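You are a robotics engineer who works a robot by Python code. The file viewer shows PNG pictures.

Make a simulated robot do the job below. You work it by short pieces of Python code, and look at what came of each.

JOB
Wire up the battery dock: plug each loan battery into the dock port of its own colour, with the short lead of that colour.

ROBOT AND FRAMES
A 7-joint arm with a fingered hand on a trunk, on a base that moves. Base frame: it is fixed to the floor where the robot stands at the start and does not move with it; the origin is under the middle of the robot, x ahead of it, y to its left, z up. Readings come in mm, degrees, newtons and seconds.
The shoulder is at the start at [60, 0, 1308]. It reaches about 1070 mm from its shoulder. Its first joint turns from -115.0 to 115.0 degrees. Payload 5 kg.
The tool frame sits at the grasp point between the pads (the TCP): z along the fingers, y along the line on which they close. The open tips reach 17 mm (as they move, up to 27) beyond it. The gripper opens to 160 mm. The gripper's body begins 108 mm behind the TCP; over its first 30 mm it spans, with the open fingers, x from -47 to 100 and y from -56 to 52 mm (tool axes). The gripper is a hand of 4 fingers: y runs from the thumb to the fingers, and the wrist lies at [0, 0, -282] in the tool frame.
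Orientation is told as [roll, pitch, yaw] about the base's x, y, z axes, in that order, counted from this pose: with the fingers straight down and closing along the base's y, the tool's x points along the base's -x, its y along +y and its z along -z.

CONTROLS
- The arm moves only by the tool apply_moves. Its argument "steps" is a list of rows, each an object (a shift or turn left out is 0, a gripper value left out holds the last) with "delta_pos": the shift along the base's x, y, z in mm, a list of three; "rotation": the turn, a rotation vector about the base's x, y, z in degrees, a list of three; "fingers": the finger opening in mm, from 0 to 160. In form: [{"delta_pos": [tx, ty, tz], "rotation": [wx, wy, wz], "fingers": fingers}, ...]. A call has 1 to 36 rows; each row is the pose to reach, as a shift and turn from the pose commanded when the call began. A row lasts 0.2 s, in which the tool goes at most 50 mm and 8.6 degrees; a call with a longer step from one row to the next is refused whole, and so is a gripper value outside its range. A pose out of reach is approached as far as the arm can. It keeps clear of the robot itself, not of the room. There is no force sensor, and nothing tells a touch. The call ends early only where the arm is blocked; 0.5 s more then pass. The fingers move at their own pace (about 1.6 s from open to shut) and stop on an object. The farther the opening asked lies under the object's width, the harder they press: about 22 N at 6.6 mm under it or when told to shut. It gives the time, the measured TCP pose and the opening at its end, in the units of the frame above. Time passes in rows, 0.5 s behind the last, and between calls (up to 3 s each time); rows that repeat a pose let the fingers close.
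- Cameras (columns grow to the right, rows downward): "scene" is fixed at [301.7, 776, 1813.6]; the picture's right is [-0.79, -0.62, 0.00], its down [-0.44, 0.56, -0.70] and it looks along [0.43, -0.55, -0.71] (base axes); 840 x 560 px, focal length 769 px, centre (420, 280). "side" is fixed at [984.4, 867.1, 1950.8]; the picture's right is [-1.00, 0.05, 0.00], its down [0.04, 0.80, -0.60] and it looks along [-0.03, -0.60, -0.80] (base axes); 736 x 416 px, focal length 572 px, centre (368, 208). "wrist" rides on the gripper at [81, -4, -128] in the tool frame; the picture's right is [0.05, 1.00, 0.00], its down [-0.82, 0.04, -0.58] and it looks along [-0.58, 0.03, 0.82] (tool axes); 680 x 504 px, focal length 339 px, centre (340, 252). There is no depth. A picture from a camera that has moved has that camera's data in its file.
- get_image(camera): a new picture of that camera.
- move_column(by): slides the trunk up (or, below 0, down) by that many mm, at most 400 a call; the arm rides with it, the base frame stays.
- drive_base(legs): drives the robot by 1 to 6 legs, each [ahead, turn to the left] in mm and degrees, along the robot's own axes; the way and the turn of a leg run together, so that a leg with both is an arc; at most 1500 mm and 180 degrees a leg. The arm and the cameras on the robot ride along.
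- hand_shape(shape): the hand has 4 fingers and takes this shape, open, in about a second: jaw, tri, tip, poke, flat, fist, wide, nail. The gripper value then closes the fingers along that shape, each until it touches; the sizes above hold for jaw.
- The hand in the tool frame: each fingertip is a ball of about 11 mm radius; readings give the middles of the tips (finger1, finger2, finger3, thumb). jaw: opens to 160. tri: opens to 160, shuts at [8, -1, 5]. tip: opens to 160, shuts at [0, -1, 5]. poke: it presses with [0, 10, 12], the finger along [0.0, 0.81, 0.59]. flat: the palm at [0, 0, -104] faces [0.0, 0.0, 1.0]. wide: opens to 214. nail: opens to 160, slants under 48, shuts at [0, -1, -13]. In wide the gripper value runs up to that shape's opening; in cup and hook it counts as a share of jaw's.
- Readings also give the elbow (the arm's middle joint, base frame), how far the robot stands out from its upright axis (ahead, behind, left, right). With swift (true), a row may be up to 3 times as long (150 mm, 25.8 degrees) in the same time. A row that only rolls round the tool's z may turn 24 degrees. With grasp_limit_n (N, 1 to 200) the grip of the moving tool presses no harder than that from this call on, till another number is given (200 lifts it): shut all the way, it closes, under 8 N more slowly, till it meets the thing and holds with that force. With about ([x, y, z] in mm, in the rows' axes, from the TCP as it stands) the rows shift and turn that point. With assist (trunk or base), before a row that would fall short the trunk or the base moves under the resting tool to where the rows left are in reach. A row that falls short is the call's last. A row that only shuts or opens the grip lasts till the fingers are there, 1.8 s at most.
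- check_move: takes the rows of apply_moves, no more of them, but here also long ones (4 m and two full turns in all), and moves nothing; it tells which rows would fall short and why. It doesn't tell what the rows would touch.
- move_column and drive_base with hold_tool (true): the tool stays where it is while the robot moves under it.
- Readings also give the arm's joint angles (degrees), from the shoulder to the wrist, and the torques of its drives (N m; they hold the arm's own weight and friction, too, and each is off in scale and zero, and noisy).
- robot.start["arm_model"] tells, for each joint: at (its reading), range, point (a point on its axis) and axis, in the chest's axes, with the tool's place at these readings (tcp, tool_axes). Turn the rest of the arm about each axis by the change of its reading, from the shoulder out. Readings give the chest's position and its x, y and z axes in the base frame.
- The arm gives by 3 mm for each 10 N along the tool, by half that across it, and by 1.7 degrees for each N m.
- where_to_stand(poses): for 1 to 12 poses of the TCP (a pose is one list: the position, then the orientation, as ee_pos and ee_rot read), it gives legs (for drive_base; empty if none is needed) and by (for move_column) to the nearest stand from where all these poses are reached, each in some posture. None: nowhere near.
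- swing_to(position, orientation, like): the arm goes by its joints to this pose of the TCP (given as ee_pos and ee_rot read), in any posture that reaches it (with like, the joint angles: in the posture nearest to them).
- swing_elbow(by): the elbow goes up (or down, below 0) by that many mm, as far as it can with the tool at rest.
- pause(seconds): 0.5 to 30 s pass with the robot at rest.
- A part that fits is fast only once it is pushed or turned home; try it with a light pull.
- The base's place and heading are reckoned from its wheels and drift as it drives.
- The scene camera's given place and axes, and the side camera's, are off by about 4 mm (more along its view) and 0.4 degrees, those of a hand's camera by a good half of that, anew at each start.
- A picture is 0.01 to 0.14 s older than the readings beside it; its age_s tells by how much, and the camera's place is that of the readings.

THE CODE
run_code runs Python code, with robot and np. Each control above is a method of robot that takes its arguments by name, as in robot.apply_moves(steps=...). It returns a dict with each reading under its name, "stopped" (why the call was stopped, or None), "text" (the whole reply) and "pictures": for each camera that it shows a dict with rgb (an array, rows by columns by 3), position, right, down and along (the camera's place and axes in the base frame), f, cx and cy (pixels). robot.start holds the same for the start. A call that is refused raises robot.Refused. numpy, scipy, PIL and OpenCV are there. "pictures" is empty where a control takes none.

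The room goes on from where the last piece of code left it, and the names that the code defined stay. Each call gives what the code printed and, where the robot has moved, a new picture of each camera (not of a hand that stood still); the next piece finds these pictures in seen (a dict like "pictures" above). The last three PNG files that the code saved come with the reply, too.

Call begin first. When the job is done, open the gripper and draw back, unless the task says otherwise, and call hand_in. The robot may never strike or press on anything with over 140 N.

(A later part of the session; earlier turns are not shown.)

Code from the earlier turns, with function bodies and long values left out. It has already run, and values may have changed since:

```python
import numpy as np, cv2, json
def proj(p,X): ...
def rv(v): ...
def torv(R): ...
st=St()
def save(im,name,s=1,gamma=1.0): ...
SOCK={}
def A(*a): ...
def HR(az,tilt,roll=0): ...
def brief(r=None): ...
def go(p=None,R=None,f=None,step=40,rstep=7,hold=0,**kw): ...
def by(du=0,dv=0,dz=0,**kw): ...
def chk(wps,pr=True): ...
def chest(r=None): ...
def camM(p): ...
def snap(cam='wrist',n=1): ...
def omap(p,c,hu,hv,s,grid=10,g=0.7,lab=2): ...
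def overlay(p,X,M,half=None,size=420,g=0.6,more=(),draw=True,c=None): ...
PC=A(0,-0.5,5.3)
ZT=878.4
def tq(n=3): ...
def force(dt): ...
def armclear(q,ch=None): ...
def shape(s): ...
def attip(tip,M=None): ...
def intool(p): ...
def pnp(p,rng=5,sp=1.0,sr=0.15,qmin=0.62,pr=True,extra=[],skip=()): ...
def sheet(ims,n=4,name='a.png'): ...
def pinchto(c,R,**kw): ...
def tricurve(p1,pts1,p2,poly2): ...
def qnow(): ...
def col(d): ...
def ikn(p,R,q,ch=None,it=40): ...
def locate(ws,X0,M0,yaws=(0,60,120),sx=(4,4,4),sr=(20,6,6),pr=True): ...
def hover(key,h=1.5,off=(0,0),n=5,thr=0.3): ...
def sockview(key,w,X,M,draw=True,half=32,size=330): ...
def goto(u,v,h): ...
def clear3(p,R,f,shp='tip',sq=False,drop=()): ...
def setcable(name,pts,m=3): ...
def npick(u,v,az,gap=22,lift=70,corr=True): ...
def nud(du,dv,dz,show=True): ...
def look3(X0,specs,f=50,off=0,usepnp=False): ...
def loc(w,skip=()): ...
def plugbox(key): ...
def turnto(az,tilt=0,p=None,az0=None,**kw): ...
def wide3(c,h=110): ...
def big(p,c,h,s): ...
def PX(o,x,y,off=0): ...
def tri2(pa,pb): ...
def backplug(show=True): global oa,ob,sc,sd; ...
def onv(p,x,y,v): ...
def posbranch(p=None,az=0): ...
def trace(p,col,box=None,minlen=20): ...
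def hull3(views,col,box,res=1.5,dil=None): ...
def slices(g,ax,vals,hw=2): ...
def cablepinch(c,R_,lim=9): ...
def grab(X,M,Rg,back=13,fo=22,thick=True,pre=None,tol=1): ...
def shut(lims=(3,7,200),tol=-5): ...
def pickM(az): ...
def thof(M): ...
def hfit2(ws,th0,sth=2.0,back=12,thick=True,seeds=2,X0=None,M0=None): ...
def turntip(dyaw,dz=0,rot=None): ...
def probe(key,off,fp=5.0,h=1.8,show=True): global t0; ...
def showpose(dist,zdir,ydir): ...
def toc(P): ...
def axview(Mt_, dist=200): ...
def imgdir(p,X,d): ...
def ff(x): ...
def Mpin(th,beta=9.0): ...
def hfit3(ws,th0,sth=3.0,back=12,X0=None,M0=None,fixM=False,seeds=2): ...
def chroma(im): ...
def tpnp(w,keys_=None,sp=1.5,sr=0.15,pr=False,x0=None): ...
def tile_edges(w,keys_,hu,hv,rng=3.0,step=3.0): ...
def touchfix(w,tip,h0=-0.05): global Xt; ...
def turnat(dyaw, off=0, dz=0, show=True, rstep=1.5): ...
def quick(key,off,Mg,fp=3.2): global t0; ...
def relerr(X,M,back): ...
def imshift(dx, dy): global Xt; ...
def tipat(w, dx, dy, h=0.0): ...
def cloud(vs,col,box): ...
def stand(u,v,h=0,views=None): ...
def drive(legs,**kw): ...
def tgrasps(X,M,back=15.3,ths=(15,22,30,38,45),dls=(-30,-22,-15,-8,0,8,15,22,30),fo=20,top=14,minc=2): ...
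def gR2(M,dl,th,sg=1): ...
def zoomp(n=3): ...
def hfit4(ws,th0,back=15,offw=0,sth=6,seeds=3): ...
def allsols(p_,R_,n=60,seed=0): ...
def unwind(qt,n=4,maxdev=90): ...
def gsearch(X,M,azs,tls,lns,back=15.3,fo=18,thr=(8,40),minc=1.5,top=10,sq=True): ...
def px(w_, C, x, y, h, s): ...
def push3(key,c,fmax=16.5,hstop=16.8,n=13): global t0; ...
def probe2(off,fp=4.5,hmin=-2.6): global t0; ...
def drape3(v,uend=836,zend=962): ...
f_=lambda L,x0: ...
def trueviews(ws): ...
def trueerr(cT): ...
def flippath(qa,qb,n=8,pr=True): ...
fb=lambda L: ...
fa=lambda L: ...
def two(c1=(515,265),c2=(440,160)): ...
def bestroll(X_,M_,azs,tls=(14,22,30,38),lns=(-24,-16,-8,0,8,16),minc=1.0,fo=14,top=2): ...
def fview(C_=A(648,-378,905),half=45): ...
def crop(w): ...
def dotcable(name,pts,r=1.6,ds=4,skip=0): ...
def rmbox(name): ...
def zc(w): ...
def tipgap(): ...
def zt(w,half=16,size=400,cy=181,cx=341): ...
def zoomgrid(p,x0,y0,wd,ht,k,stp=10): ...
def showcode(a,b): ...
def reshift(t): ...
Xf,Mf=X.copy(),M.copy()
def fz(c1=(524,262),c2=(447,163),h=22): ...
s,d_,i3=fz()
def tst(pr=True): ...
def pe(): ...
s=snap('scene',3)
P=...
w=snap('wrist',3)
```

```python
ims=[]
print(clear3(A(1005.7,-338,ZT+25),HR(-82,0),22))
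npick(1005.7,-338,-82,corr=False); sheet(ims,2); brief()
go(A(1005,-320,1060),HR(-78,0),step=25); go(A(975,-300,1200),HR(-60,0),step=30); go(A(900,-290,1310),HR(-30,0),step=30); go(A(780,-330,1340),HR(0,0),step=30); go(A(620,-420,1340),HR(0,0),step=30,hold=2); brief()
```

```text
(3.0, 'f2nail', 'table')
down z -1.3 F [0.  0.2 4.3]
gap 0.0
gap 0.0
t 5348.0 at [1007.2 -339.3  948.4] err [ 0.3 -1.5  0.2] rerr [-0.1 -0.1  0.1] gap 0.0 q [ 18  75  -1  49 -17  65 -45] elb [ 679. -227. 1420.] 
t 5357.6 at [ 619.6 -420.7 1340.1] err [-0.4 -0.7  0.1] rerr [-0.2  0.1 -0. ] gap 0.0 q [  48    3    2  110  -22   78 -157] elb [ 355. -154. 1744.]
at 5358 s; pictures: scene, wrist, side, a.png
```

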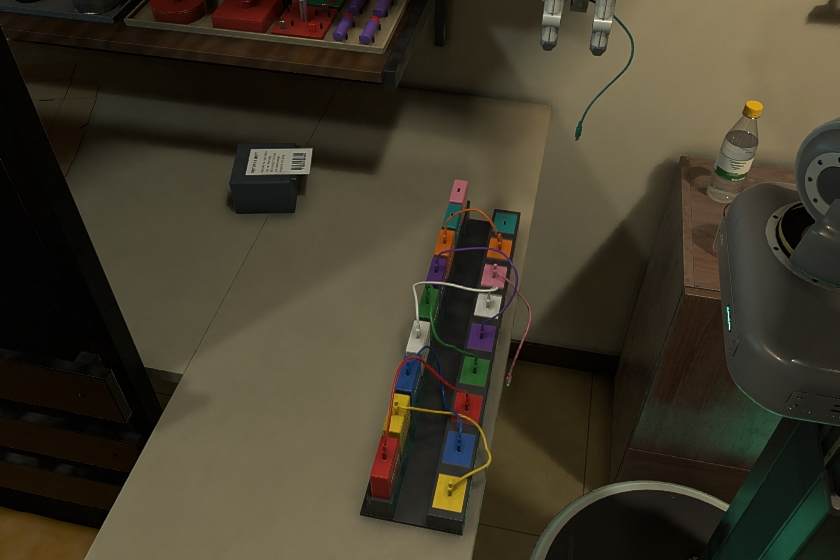

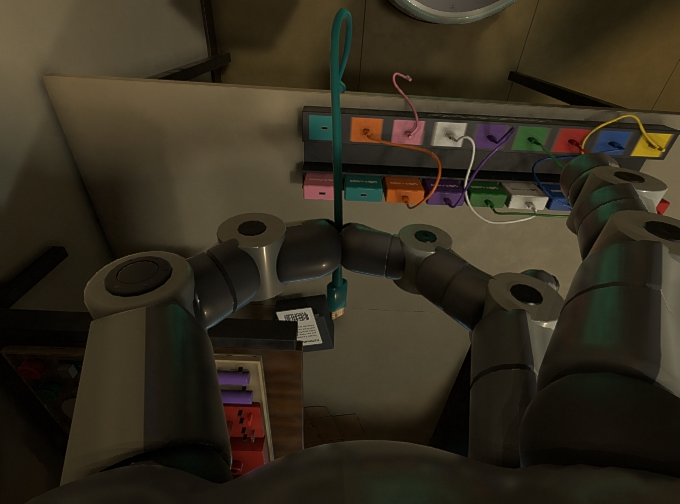

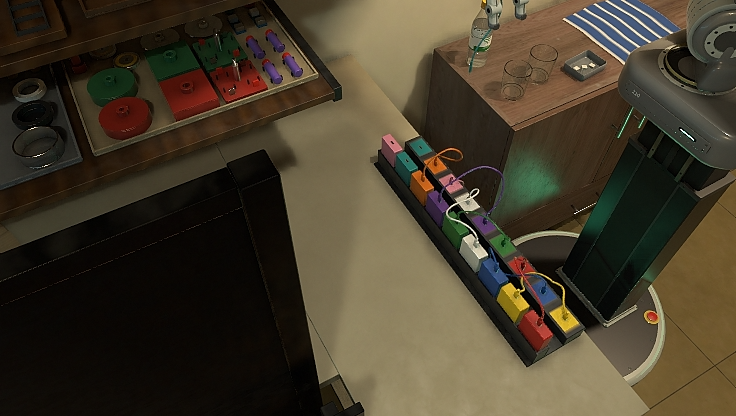

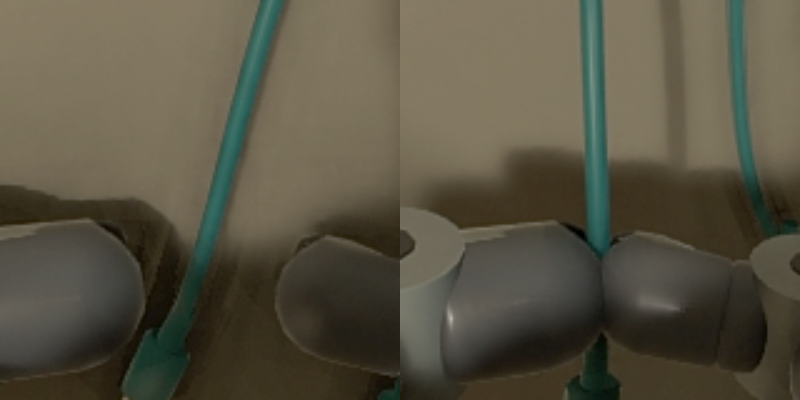

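```python
v=-446
for p_ in (A(815,v,1030),A(836,v,990),A(840,v,940)):
    for tl,ln in ((0,0),(8,0),(15,0),(0,-12),(6,-10),(10,-8),(0,-18)):
        R_=rv([ln,0,0])@HR(0,tl); q,e=ikn(p_,R_,[30,55,5,80,-15,54,-130]); print(p_,tl,ln,clear3(p_,R_,0,sq=True),armclear(q))
```

```text
[ 815. -446. 1030.] 0 0 (4.8, 'f1', 'archO1') (24.8, 18, 'shelf')
[ 815. -446. 1030.] 8 0 (1.8, 'f1', 'archO1') (63.3, 18, 'shelf')
[ 815. -446. 1030.] 15 0 (0.6, 'f1', 'archO1') (96.8, 18, 'shelf')
[ 815. -446. 1030.] 0 -12 (-0.5, 'f1', 'archO0') (55.0, 18, 'shelf')
[ 815. -446. 1030.] 6 -10 (-1.9, 'f1', 'archO0') (71.5, 18, 'shelf')
[ 815. -446. 1030.] 10 -8 (-2.6, 'f1', 'archO0') (83.8, 18, 'shelf')
[ 815. -446. 1030.] 0 -18 (-0.6, 'f1', 'archO0') (77.2, 18, 'shelf')
[ 836. -446.  990.] 0 0 (-9.5, 'wrist', 'shelf') (4.5, 18, 'shelf')
[ 836. -446.  990.] 8 0 (9.3, 'body', 'shelf') (42.6, 18, 'shelf')
[ 836. -446.  990.] 15 0 (13.3, 'f1s', 'bats') (75.9, 18, 'shelf')
[ 836. -446.  990.] 0 -12 (8.5, 'body', 'shelf') (41.8, 18, 'shelf')
[ 836. -446.  990.] 6 -10 (10.7, 'f1', 'bats') (54.4, 18, 'shelf')
[ 836. -446.  990.] 10 -8 (10.3, 'f1', 'bats') (65.0, 18, 'shelf')
[ 836. -446.  990.] 0 -18 (11.5, 'f1s', 'bats') (66.6, 18, 'shelf')
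[ 840. -446.  940.] 0 0 (-13.3, 'wrist', 'shelf') (0.7, 18, 'shelf')
[ 840. -446.  940.] 8 0 (8.4, 'f1s', 'bats') (38.7, 18, 'shelf')
[ 840. -446.  940.] 15 0 (2.9, 'f1', 'bats') (72.0, 18, 'shelf')
[ 840. -446.  940.] 0 -12 (8.0, 'f1s', 'holder') (39.6, 18, 'shelf')
[ 840. -446.  940.] 6 -10 (6.5, 'f1', 'holder') (51.4, 18, 'shelf')
[ 840. -446.  940.] 10 -8 (4.5, 'f1', 'bats') (61.5, 18, 'shelf')
[ 840. -446.  940.] 0 -18 (7.6, 'f1s', 'holder') (64.9, 18, 'shelf')
at 5358 s; pictures: none, as the robot has not moved
```

```python
Ra=rv([14,0,0])@HR(0,0); Rb=rv([-6,0,0])@HR(-8,7)
wps=[(A(605,v,1250),HR(0,0)),(A(605,v,1095),HR(0,0)),(A(650,v,1070),Ra),(A(700,v,1066),Ra),(A(760,v,1060),rv([14,0,0])@HR(0,8)),(A(800,v,1052),rv([6,0,0])@HR(-6,12)),(A(826,v,1025),rv([-2,0,0])@HR(-10,10)),(A(836,v,990),Rb),(A(841,v,965),Rb)]
q=np.array(qnow(),float)
for p_,R_ in wps:
    q,e=ikn(p_,R_,q); print(np.round(p_),np.round(q),round(e,3),clear3(p_,R_,0,sq=True),armclear(q))
assert chk(wps)
go(*wps[0],step=25,hold=5); go(*wps[1],step=25,hold=3)
for p_,R_ in wps[2:]: go(p_,R_,step=12)
go(hold=3); brief()
print(np.round(proj(s,A(646,v,896))),np.round(proj(d_,A(646,v,896))),np.round(proj(s,A(646,-387,896))))
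c1=tuple(np.round(np.array(proj(s,A(644,v,892))).ravel()[:2]).astype(int)); c2=tuple(np.round(np.array(proj(d_,A(644,v,892))).ravel()[:2]).astype(int))
_,_,i0=fz(c1,c2); save(i0,'a.png')
```

```text
[ 605. -446. 1250.] [  50.   10.    1.  116.  -17.   63. -156.] 0.0 (183.7, 'f3snail', 'archO4') (233.4, 18, 'shelf')
[ 605. -446. 1095.] [  50.   26.    1.  122.  -10.   37. -148.] 0.0 (67.8, 'f3', 'archO5') (233.4, 18, 'shelf')
[ 650. -446. 1070.] [  55.   38.    6.  107.   -7.   54. -160.] 0.0 (42.4, 'f3snail', 'archO4') (188.0, 18, 'shelf')
[ 700. -446. 1066.] [  51.   41.    6.  100.   -8.   57. -157.] 0.0 (31.7, 'f3snail', 'archO3') (138.0, 18, 'shelf')
[ 760. -446. 1060.] [  53.   44.   10.   97.   -1.   51. -156.] 0.0 (27.2, 'f1', 'archO3') (117.2, 18, 'shelf')
[ 800. -446. 1052.] [  46.   43.    7.  100.    3.   37. -143.] 0.0 (14.2, 'f1', 'archO2') (96.2, 18, 'shelf')
[ 826. -446. 1025.] [  33.   46.   -1.   99.    1.   29. -129.] 0.0 (24.0, 'body', 'shelf') (65.4, 18, 'shelf')
[ 836. -446.  990.] [  27.   51.   -6.   96.   -2.   28. -125.] 0.0 (16.5, 'body', 'shelf') (49.7, 18, 'shelf')
[ 841. -446.  965.] [  27.   54.   -6.   94.   -1.   27. -124.] 0.0 (20.5, 'body', 'shelf') (45.5, 18, 'shelf')
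every row is in reach
t 5374.2 at [ 841.  -446.6  964.2] err [-0.  -0.6 -0.8] rerr [-0.  -0.2 -0.1] gap 0.0 q [  28   54   -5   94   -3   26 -122] elb [ 605. -274. 1553.] 
[528. 235.] [434. 147.] [524. 258.]
at 5374 s; pictures: scene, wrist, side, a.png
```

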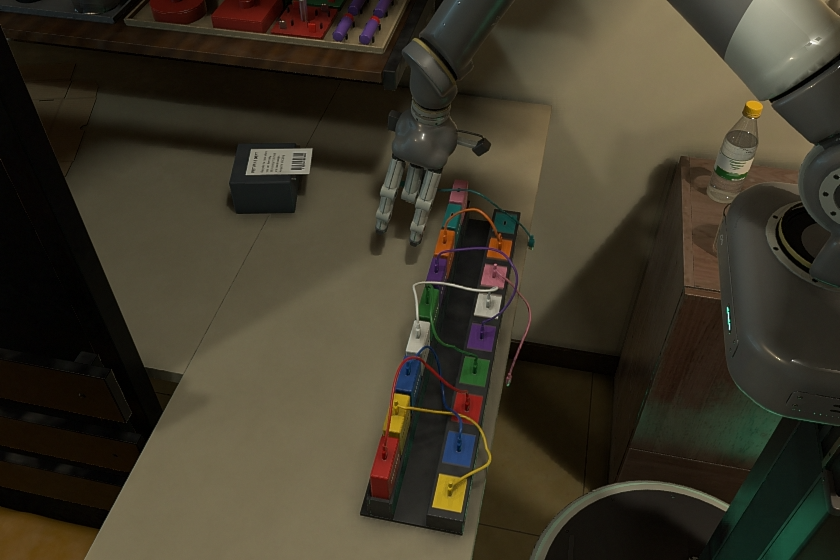

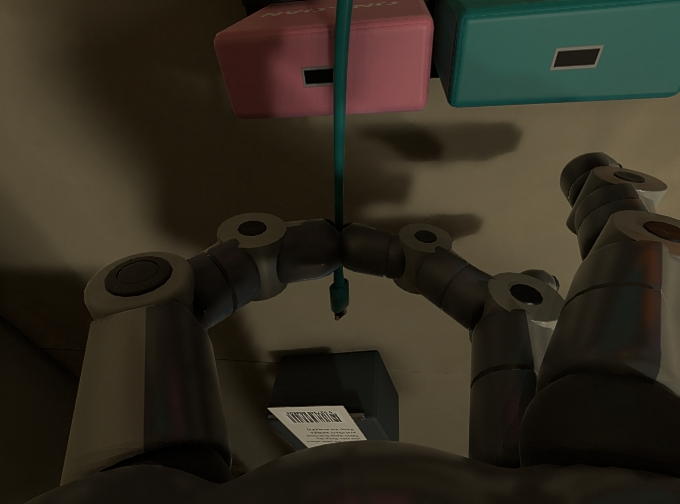

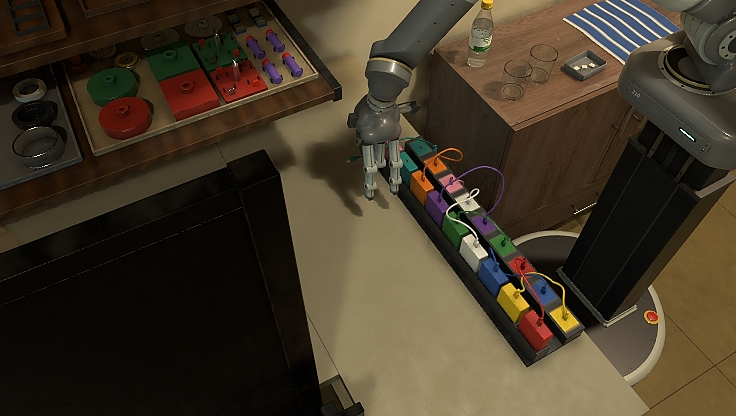

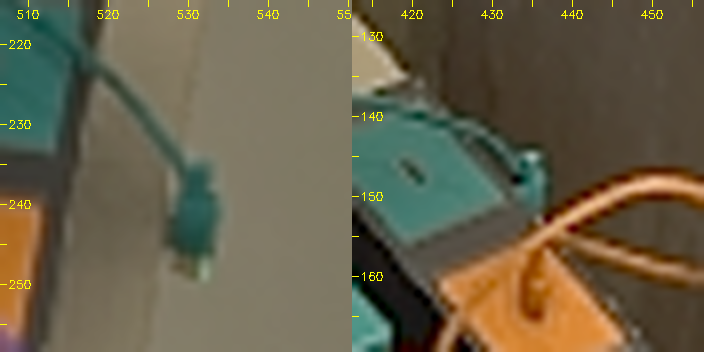

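```python
go(A(843,v,949),Rb,step=5,hold=3); _,_,i0=fz(c1,c2)
go(A(839,v,937),Rb,step=5,hold=3); _,_,i1=fz(c1,c2); save(np.vstack([i0,i1]),'a.png')
```

```text
at 5377 s; pictures: scene, wrist, side, a.png
```

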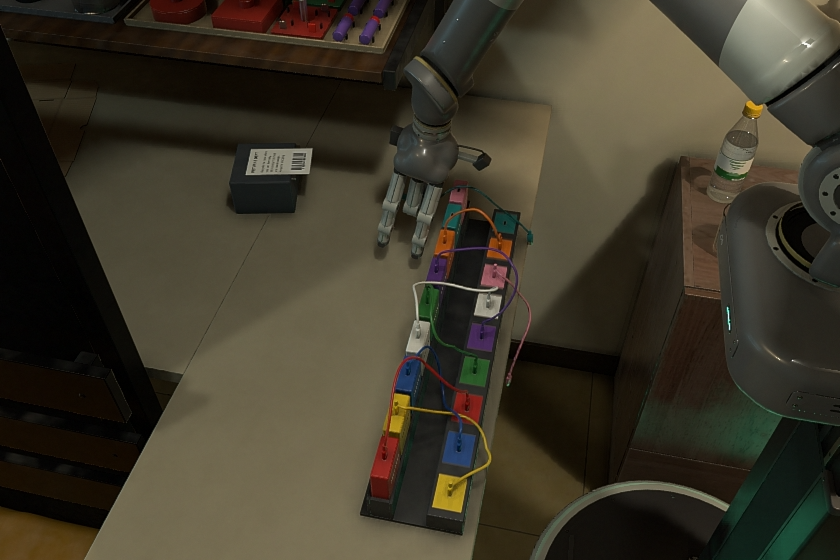

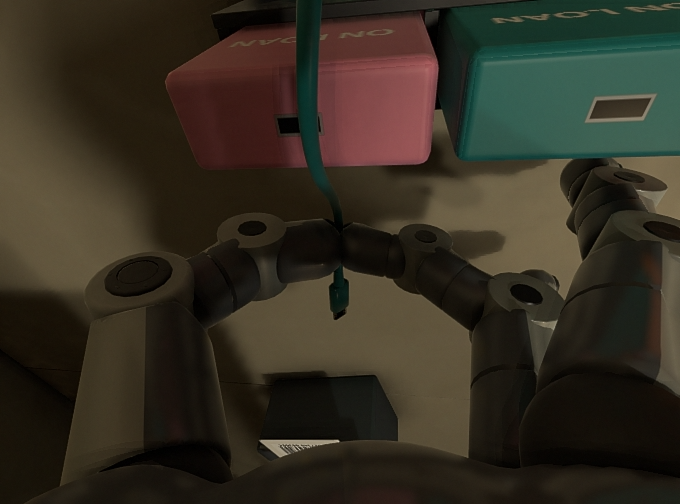

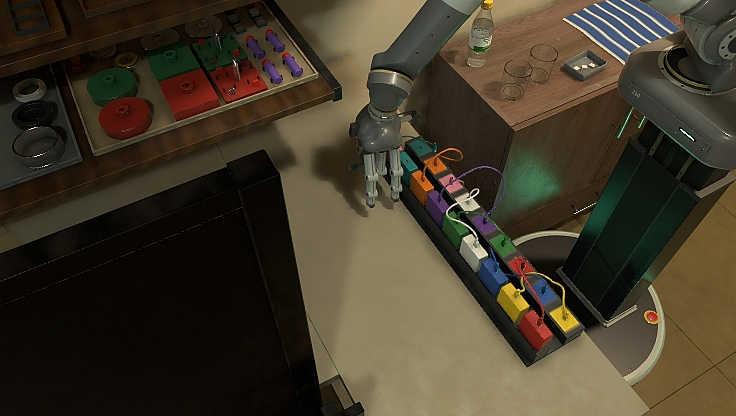

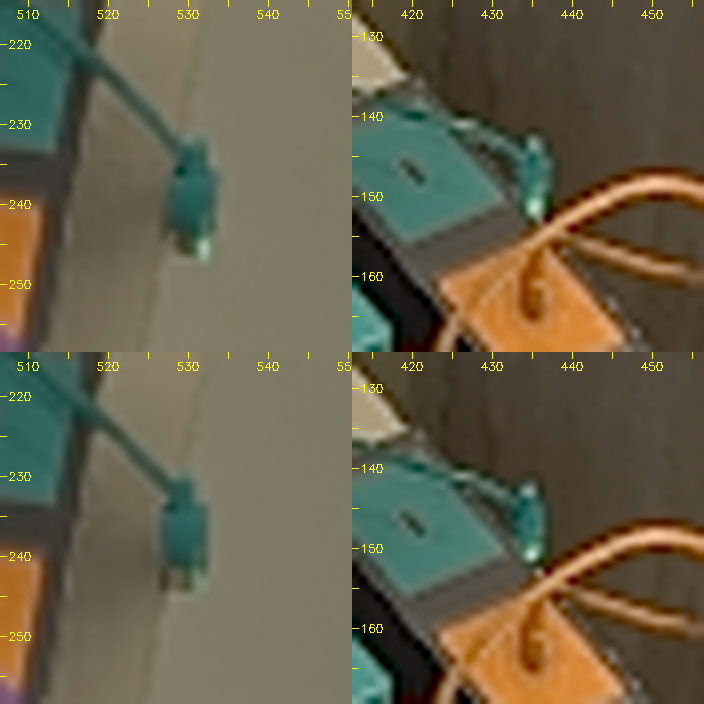

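```python
go(f=25,hold=6,grasp_limit_n=200); go(f=38,hold=2); go(A(842,v+3,990),Rb,step=12); go(A(835,v+8,1075),rv([-6,0,0])@HR(-8,10),step=15,hold=1)
go(A(770,-445,1115),HR(0,5)); shape('tip'); go(f=50); go(A(700,-455,1125),HR(0,0))
s,d_,i3=fz(c1,c2); save(i3,'b.png')
go(A(615,-460,1090),HR(0,10),f=50,step=30); go(A(585,-455,985),HR(0,15),step=25)
C=A(646,-446,893)
ws=look3(C,[(0,18,215),(26,18,215),(-14,25,215)]); brief()
wt=trueviews(ws)
X,M,w2=locate(wt,C+A(0,0,-8),Mf,yaws=(0,60,120),sx=(4,4,4),sr=(20,10,10))
ims=[overlay(w,X,M,size=400,half=45) for w in w2]; sheet(ims,3)
```

```text
t 5397.3 at [ 595.4 -434.4  930.6] err [-0.4  0.2  0.2] rerr [0.1 0.1 0. ] gap 50.3 q [  81   52   20  133  -10  -21 -126] elb [ 372. -433. 1563.] 
tpnp [-0.44 -1.21  0.29 -0.11  0.01  0.  ] 91 rms 0.16
tpnp [-0.62 -1.11  0.91 -0.14  0.33  0.02] 138 rms 0.15
tpnp [-1.28 -0.57 -1.68  0.01  0.01 -0.02] 81 rms 0.18
locate s 0.64 X [ 646.9 -448.   886.7] lean [ 0.5 -0.5] yaw -87.5 ray res [0.18, 0.3, 0.21] alt yaw [' -87.5', ' -87.5']
at 5397 s; pictures: scene, wrist, side, b.png, a.png
```

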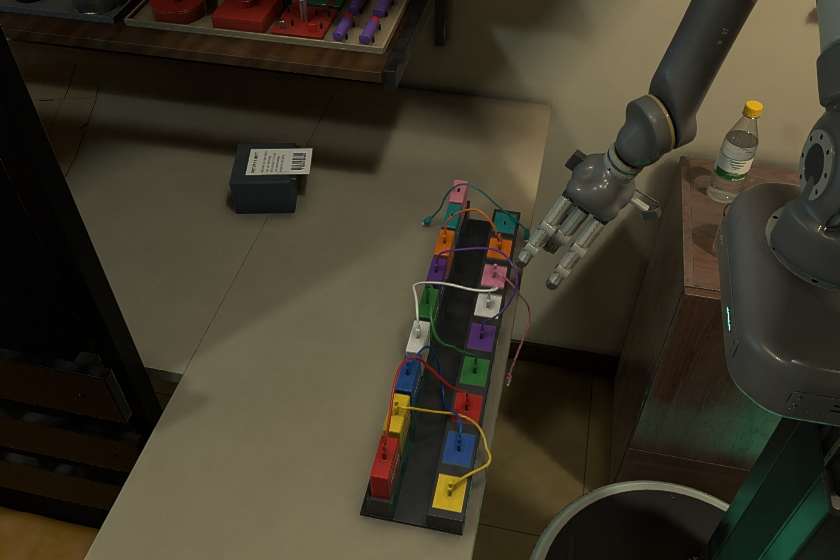

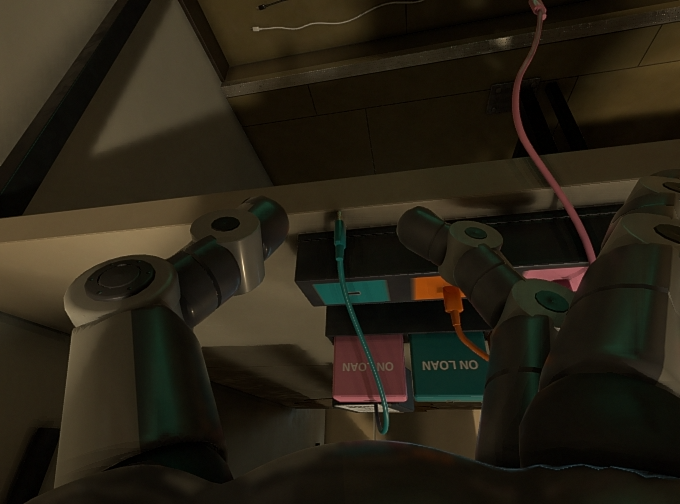

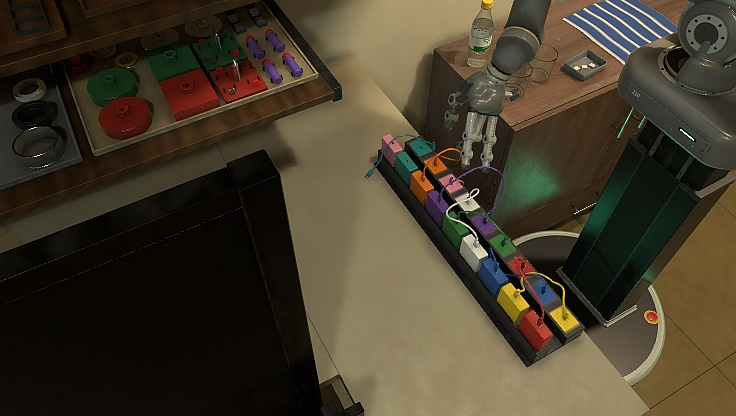

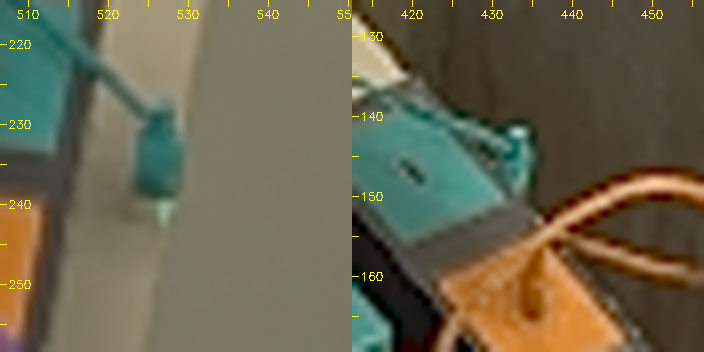

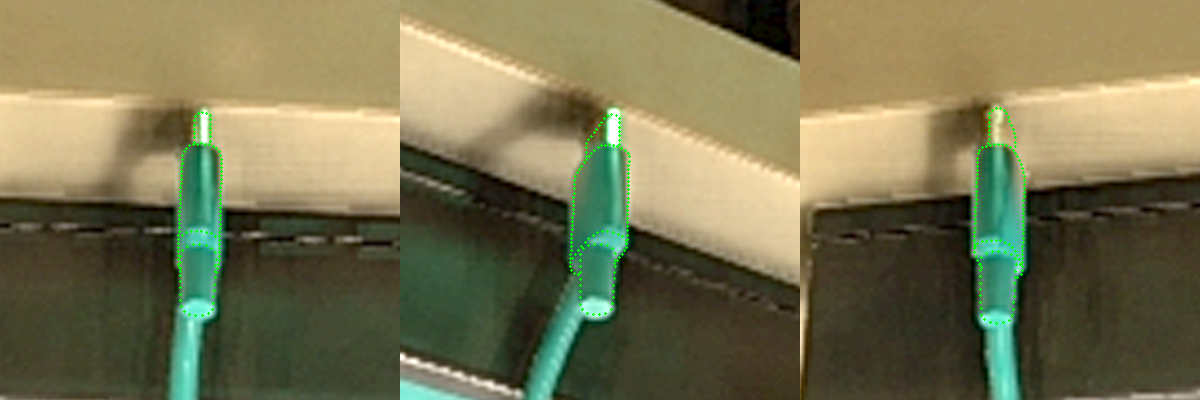

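```python
ims=[]
Rg=HR(5,21)@rv([-8,0,0]); cgT=X-M[:,0]*15.8
print(clear3(cgT-Rg@PC,Rg,15),clear3(cgT-Rg@PC,Rg,3,sq=True))
pinchto(cgT+A(-45,0,15),Rg,f=16,step=15,hold=3); brief()
e,q=trueerr(cgT); print(np.round(e,1))
by(*(e+A(-16,0,1)),step=8,hold=3,tol=0); e,q=trueerr(cgT); print(np.round(e,1)); ims.append(overlay(q,X,M,size=400,half=45)); t0=tq(3)
go(f=15); by(*(e+A(-5,0,0)),step=5,hold=3,tol=-2); e,q=trueerr(cgT); print(np.round(e,1))
by(*e,hold=3,tol=-2,step=4); e,q=trueerr(cgT); print(np.round(e,1),np.round(force(tq(3)-t0),1)); ims.append(overlay(q,X,M,size=400,half=45))
if np.linalg.norm(e)>0.8:
    by(*(0.9*e),hold=3,tol=-2); e,q=trueerr(cgT); print(np.round(e,1),np.round(force(tq(3)-t0),1))
ims.append(zc(snap('wrist',2))); sheet(ims,3)
```

```text
(3.6, 'th', 'bar') (-0.2, 'f3s', 'bar')
t 5399.1 at [ 599.7 -448.5  924.2] err [-0.5  0.   1.7] rerr [-0.  0. -0.] gap 15.7 q [  95   60   34  119  -35   15 -144] elb [ 305. -461. 1523.] 
[ 47.    0.9 -15.3]
[15.2 -1.9  0.3]
[ 4.4  1.3 -0.7]
[-0.   0.   0.7] [0.  0.4 0. ]
at 5406 s; pictures: scene, wrist, side, a.png
```

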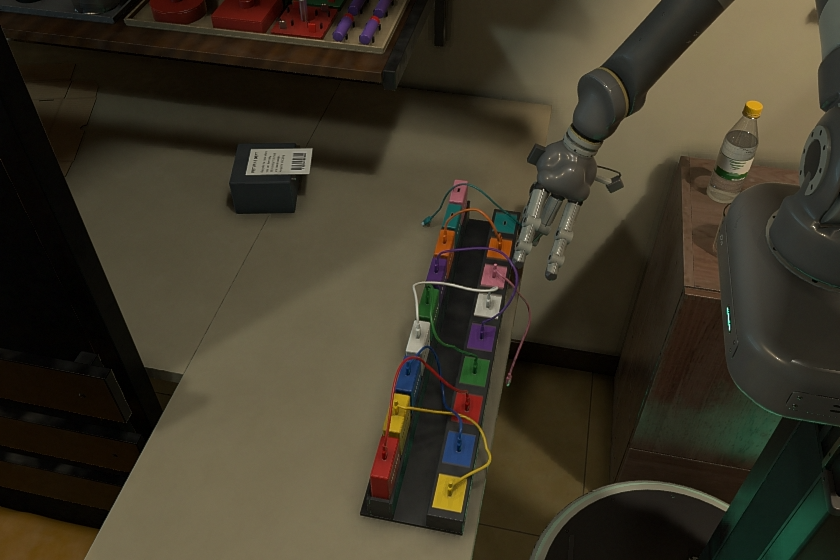

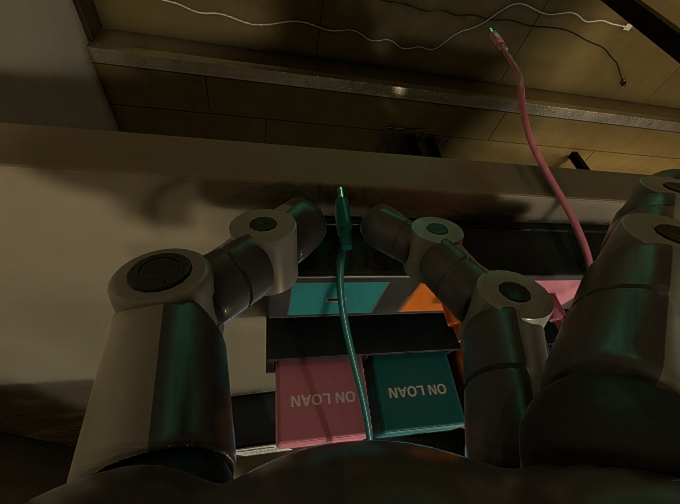

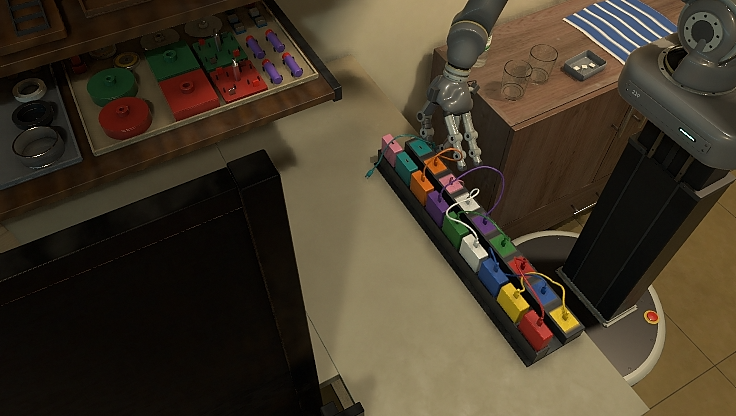

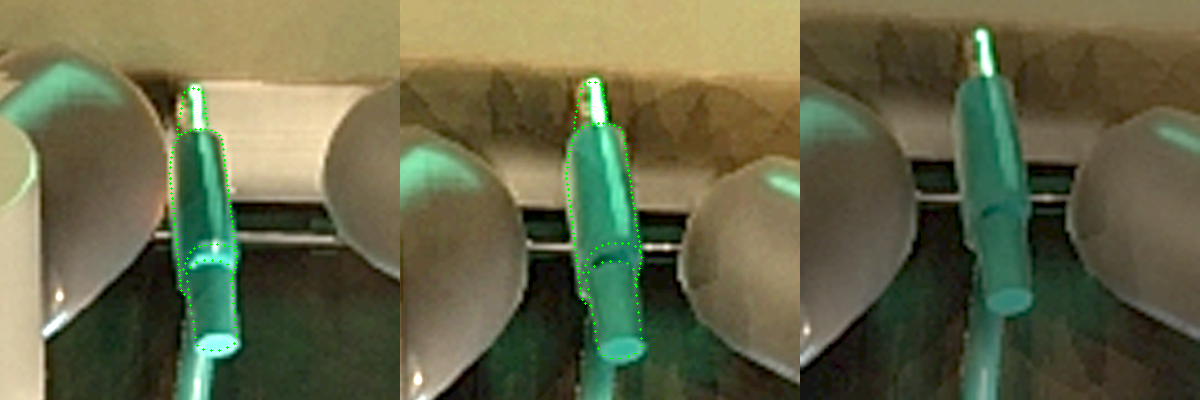

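```python
ims=[]
go(f=4,hold=5,tol=-5,grasp_limit_n=3); print('gap',st.r['finger_gap'],tipgap()); ims.append(zc(snap('wrist',2)))
go(f=0,hold=3,tol=-5,grasp_limit_n=7); print('gap',st.r['finger_gap'],tipgap()); w=snap('wrist',3); ims.append(zc(w))
Xa,Ma=hfit4([w],23); ims.append(overlay(intool(w),Xa,Ma,size=400,half=35)); sheet(ims,3)
```

```text
gap 6.3 26.1
gap 5.8 25.0
  0.481 th 27.1 side -5.1 roll -4.1 pinch in plug [-15.   -1.2   0.3] tip [ 9.1 -3.3 24.9]
  0.481 th 27.1 side -5.1 roll -4.0 pinch in plug [-14.8  -1.    0.2] tip [ 9.2 -3.3 24.6]
  0.481 th 27.0 side -5.1 roll -4.1 pinch in plug [-14.8  -0.9   0.2] tip [ 9.2 -3.3 24.6]
at 5410 s; pictures: scene, wrist, side, a.png
```

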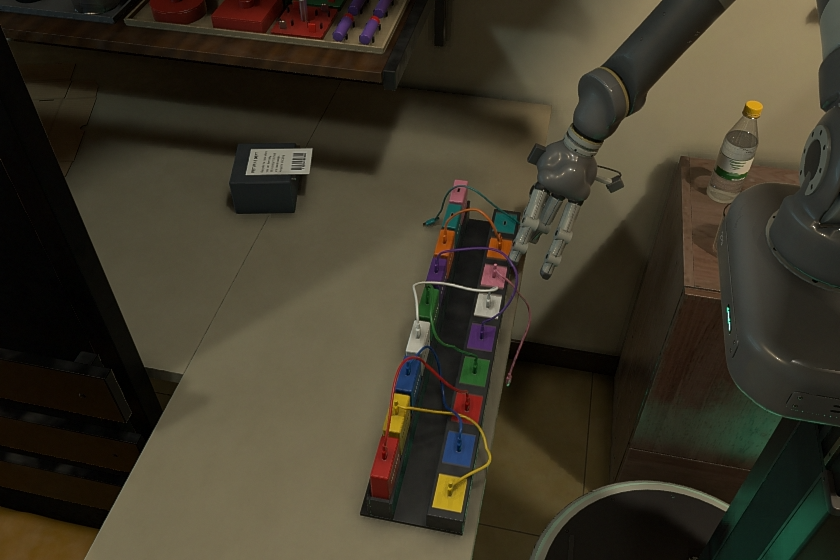

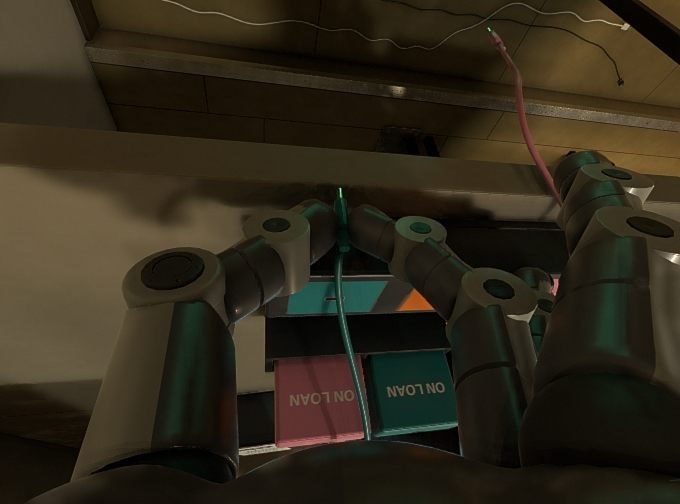

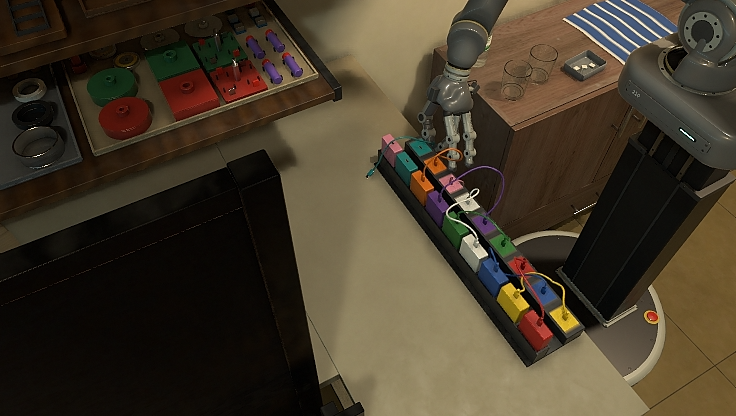

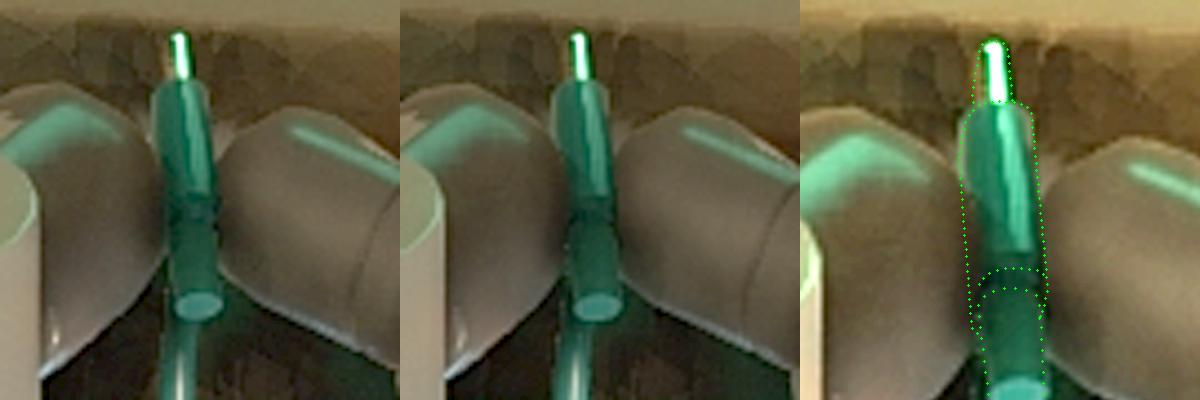

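```python
ims=[]; ws=[]
by(-6,0,10,step=5,tol=-5,hold=1)
go(f=0,hold=3,tol=-5,grasp_limit_n=200); print(st.r['finger_gap'],tipgap()); w=snap('wrist',3); ims.append(zc(w)); ws.append(w)
go(A(618,-456,970),HR(4,20),step=10,tol=0); go(A(612,-465,1050),HR(2,12),step=12); go(A(645,-462,1140),HR(0,5),step=12); go(A(655,-460,1215),HR(0,0),step=12,hold=2); w=snap('wrist',3); ims.append(zc(w)); ws.append(w)
go(A(585,-470,1200),HR(0,0),step=12,hold=4); w=snap('wrist',3); ims.append(zc(w)); ws.append(w)
Xt,Mt=hfit4(ws,26,back=15); ims+=[overlay(intool(w),Xt,Mt,size=400,half=35) for w in ws]; sheet(ims,3); brief()
```

```text
4.7 22.9
  0.452 th 27.4 side -5.7 roll -5.1 pinch in plug [-15.   -1.7  -0.4] tip [ 8.8 -3.3 24.8]
  0.452 th 26.5 side -5.6 roll -4.0 pinch in plug [-14.9  -1.3  -0.5] tip [ 8.8 -3.3 24.6]
  0.452 th 26.5 side -5.6 roll -4.1 pinch in plug [-14.9  -1.2  -0.5] tip [ 8.9 -3.3 24.6]
t 5423.5 at [ 584.8 -468.9 1198.9] err [-0.2  1.1 -1.1] rerr [ 0.  -0.1  0.1] gap 4.7 q [  81   17   32  118  -27   56 -147] elb [ 354. -251. 1717.]
at 5425 s; pictures: scene, wrist, side, a.png
```

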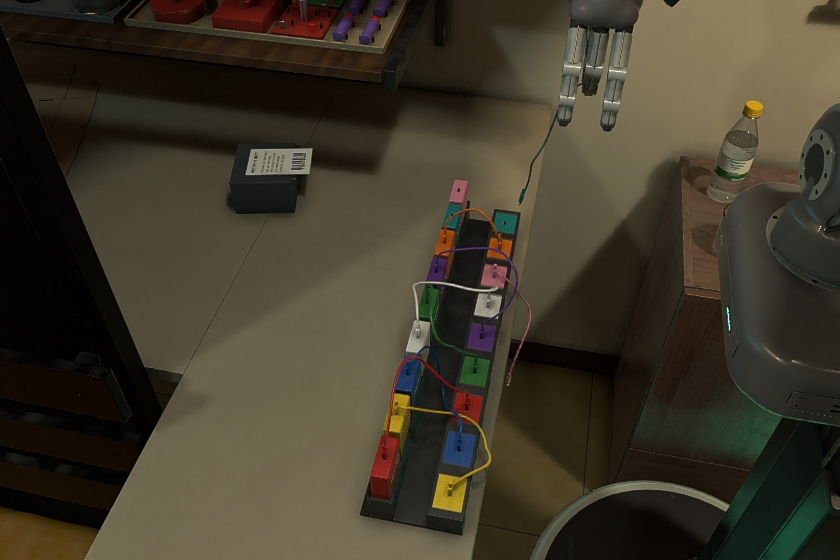

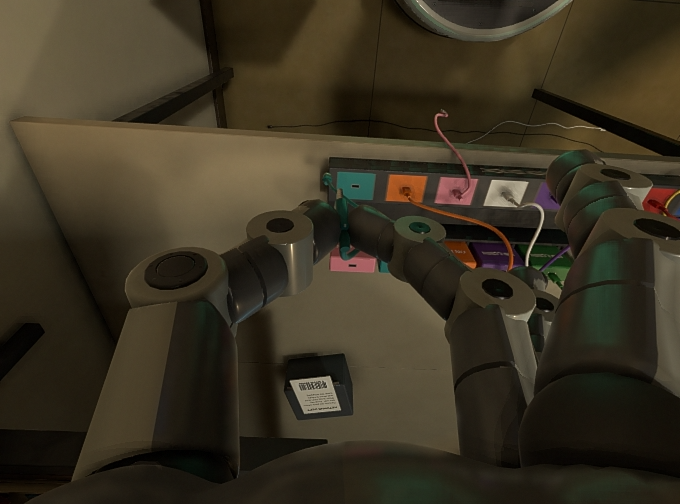

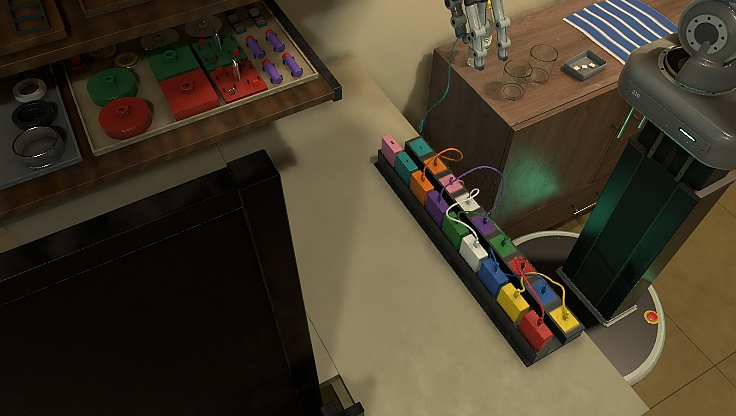

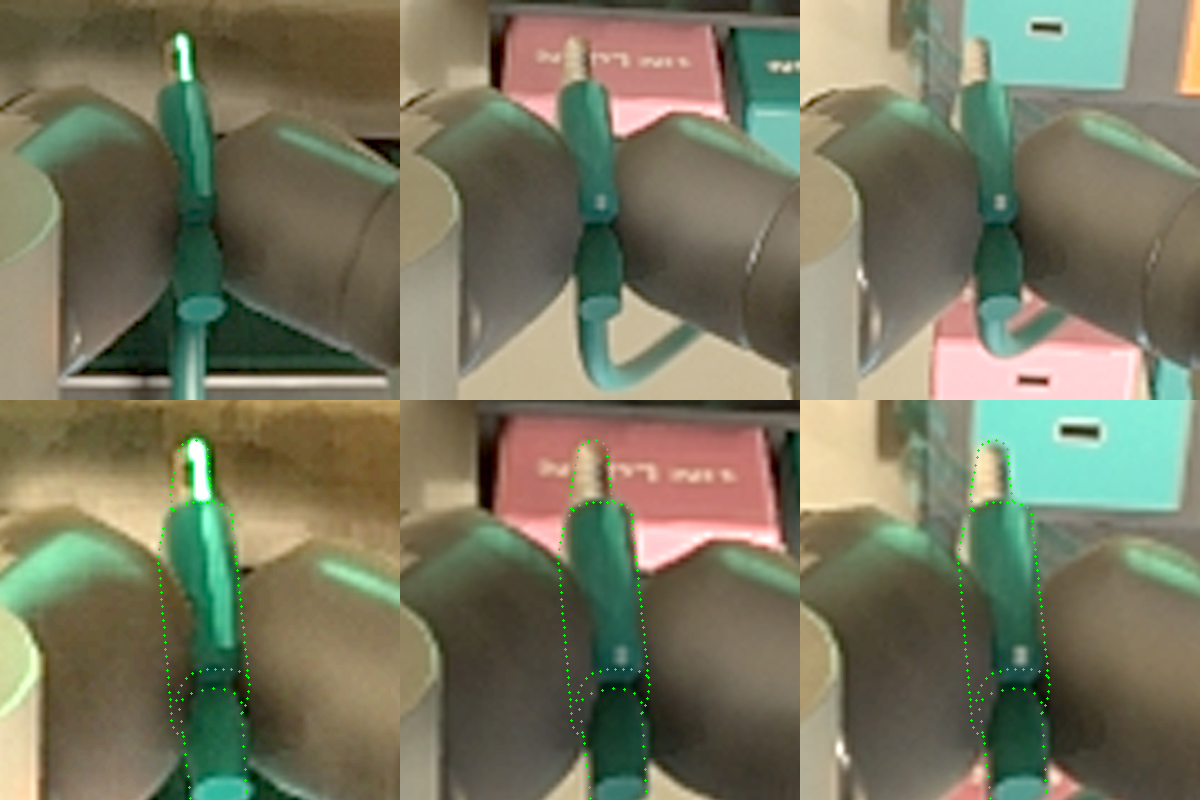

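```python
key='Pteal'; sk=SOCK[key]; LOC=None
go(A(550,-475,1190),HR(0,0),step=15); turnto(-120,0,p=A(550,-475,1170)); go(A(550,-475,1070),step=20); turnto(-270,10,p=A(560,-475,1050)); brief()
MP=pickM(90); ML=rv([0,-2,0])@MP
p_,R_=attip(sk+A(0,0,-4),ML); print(clear3(p_,R_,0,sq=True))
go(A(580,-472,1000),R_,step=20); go(A(635,-464,985),R_,step=12,hold=2)
ims=[]; ws=[]
for tp_ in (A(660,sk[1]-5,948),A(684,sk[1],934)):
    p_,R_=attip(tp_,ML); go(p_,R_,step=8,hold=3,tol=0); w=snap('wrist',4); ws.append(w); ims.append(zc(w))
w1=tpnp(w,sp=3,pr=True); w1=tpnp(w,sp=3,x0=w1['dx'][:3],pr=True); d0=w1['dx'][:3]
def LOC(w,skip): return tpnp(w,x0=d0,sp=3)
Xn,Mn=hfit4(ws,27,back=15); ims+=[overlay(intool(w),Xn,Mn,size=400,half=35) for w in ws]
print(st.r['finger_gap'],tipgap()); q=pnp(w); print(np.round(q['position']-w['position'],1))
sheet(ims,2); brief()
```

```text
every row is in reach
every row is in reach
every row is in reach
every row is in reach
t 5441.4 at [ 560.8 -473.8 1048.7] err [ 0.8  1.2 -1.3] rerr [-0.1 -0.1 -0. ] gap 4.7 q [ 38  38 -25 115  18  49  82] elb [ 512. -286. 1638.] 
(-0.2, 'thnail', 'bar')
tpnp [ 1.56 -3.31 -0.17 -0.07 -0.02  0.05] 126 rms 0.1
tpnp [ 1.58 -3.29 -0.15 -0.08 -0.01  0.05] 126 rms 0.1
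  0.455 th 26.1 side -5.4 roll -4.2 pinch in plug [-14.1  -0.5  -0.7] tip [ 9.  -3.2 23.6]
  0.454 th 27.8 side -5.2 roll -5.2 pinch in plug [-14.3  -0.9  -0.6] tip [ 9.3 -3.1 23.7]
  0.453 th 27.8 side -5.2 roll -5.2 pinch in plug [-14.2  -0.8  -0.6] tip [ 9.3 -3.1 23.6]
4.7 22.9
pnp [ 0.85 -0.93 -2.54 -0.09 -0.04 -0.03] n 1 good 1 med 0.02
[ 0.9 -0.9 -2.5]
t 5449.3 at [ 684.  -450.1  960.6] err [ 1.3 -0.2  0.4] rerr [ 0.1 -0.  -0.1] gap 4.7 q [ 38  63 -17  84  10  76  84] elb [ 589. -340. 1502.]
at 5450 s; pictures: scene, wrist, side, a.png
```

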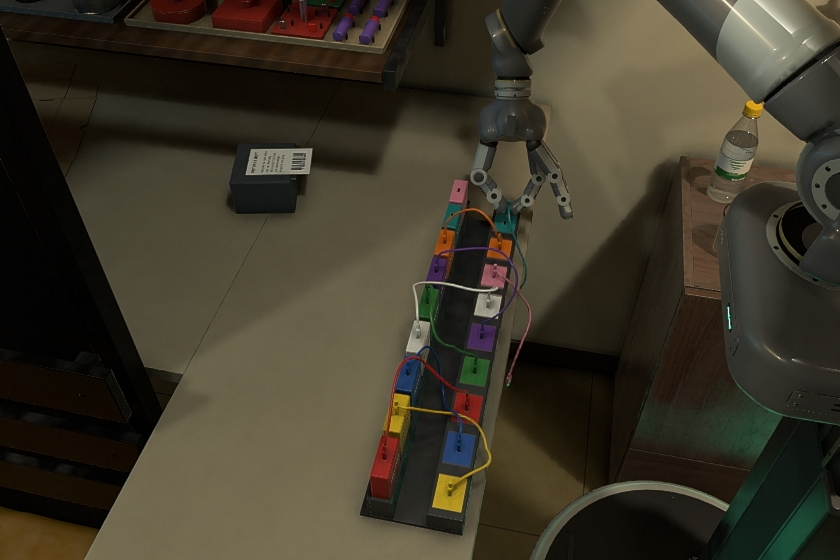

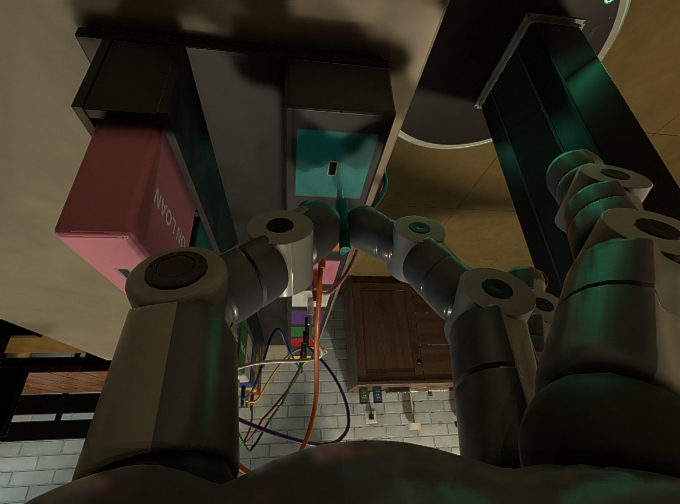

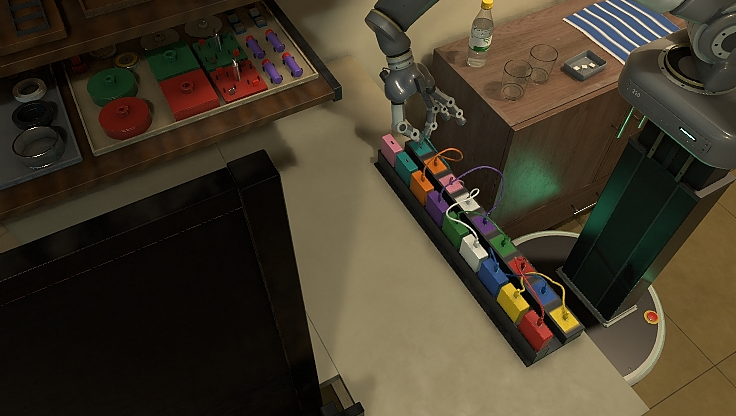

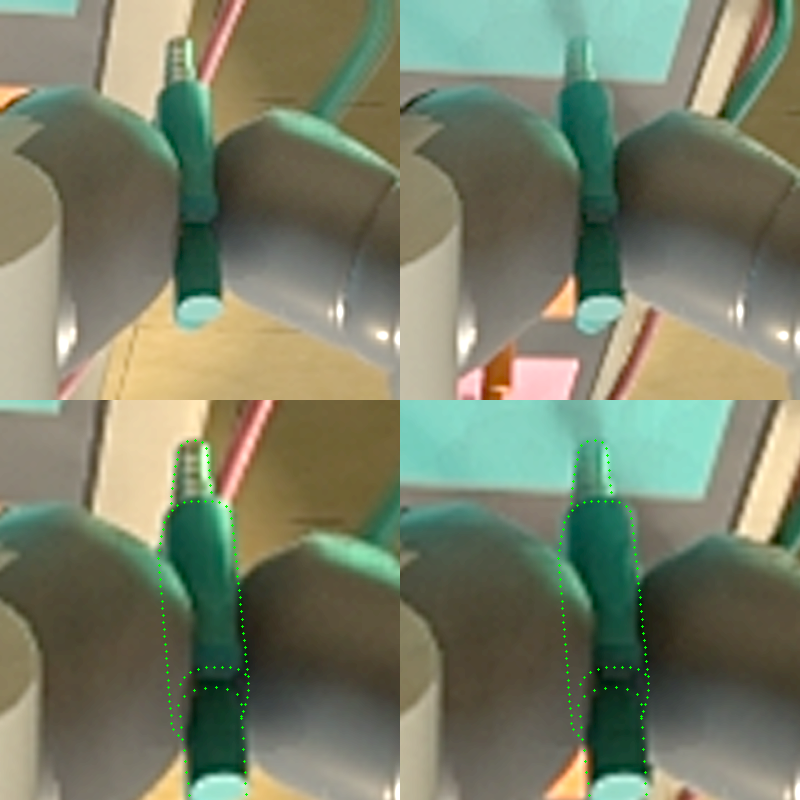

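```python
ims=[]
Mt=Mn.copy(); Xt=A(8.4,-3.25,25.0)-7.3*Mt[:,0]
MP=pickM(90); ML=rv([0,-1,0])@MP
p_,R_=attip(sk+A(0,0,7)-d0,ML); go(p_,R_,step=6,hold=3,tol=0)
w,X_,M_,tip=hover(key,h=3.0,off=(0.1,-0.1),n=5); ims.append(sockview(key,w,X_,M_,True))
t0=tq(3)
for i in range(9):
    lat=np.clip((A(0.1,-0.1)-tip[:2])*0.4,-0.3,0.3)
    F,tip=nud(round(lat[0],2),round(lat[1],2),-0.9)
    if F[2]>2.2 or tip[2]<-2.5: break
sheet(ims,4)
```

```text
tip [-0.71  1.61  7.05]  lean [-1.  -0.1] yaw 0.1 pinch h 28.6 n 126
  tip [ 0.71 -0.24  2.59]  lean [-1.  -0.1] yaw 0.1 pinch h 24.1 n 128
  tip [-0.65  0.8   3.12]  lean [-1.1 -0.1] yaw 0.1 pinch h 24.7 n 126
  tip [ 0.62 -0.76  3.44]  lean [-1.  -0.1] yaw 0.1 pinch h 25.0 n 131
  tip [0.53 0.27 2.87]  lean [-0.9 -0.1] yaw 0.1 pinch h 24.4 n 129
cmd -0.17 -0.15 -0.9 F [ 0.2  0.1 -0.6]  tip [-0.74  0.32  1.6 ]  lean [-1.  -0.1] yaw 0.1 pinch h 23.1 n 121
cmd 0.3 -0.17 -0.9 F [ 1.   0.1 -0.2]  tip [-0.25  0.02  1.38]  lean [-1.  -0.1] yaw 0.1 pinch h 22.9 n 121
cmd 0.14 -0.05 -0.9 F [1.  0.2 0.7]  tip [-0.06 -0.13  0.56]  lean [-1.1 -0.1] yaw 0.1 pinch h 22.1 n 124
cmd 0.06 0.01 -0.9 F [0.9 0.4 2.1]  tip [-0.1  -0.39 -0.23]  lean [-1.  -0.1] yaw 0.1 pinch h 21.3 n 121
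cmd 0.08 0.12 -0.9 F [ 0.7 -0.   4.4]  tip [ 0.07 -0.9  -0.85]  lean [-1.1 -0.2] yaw 0.1 pinch h 20.7 n 122
at 5466 s; pictures: scene, wrist, side, a.png
```

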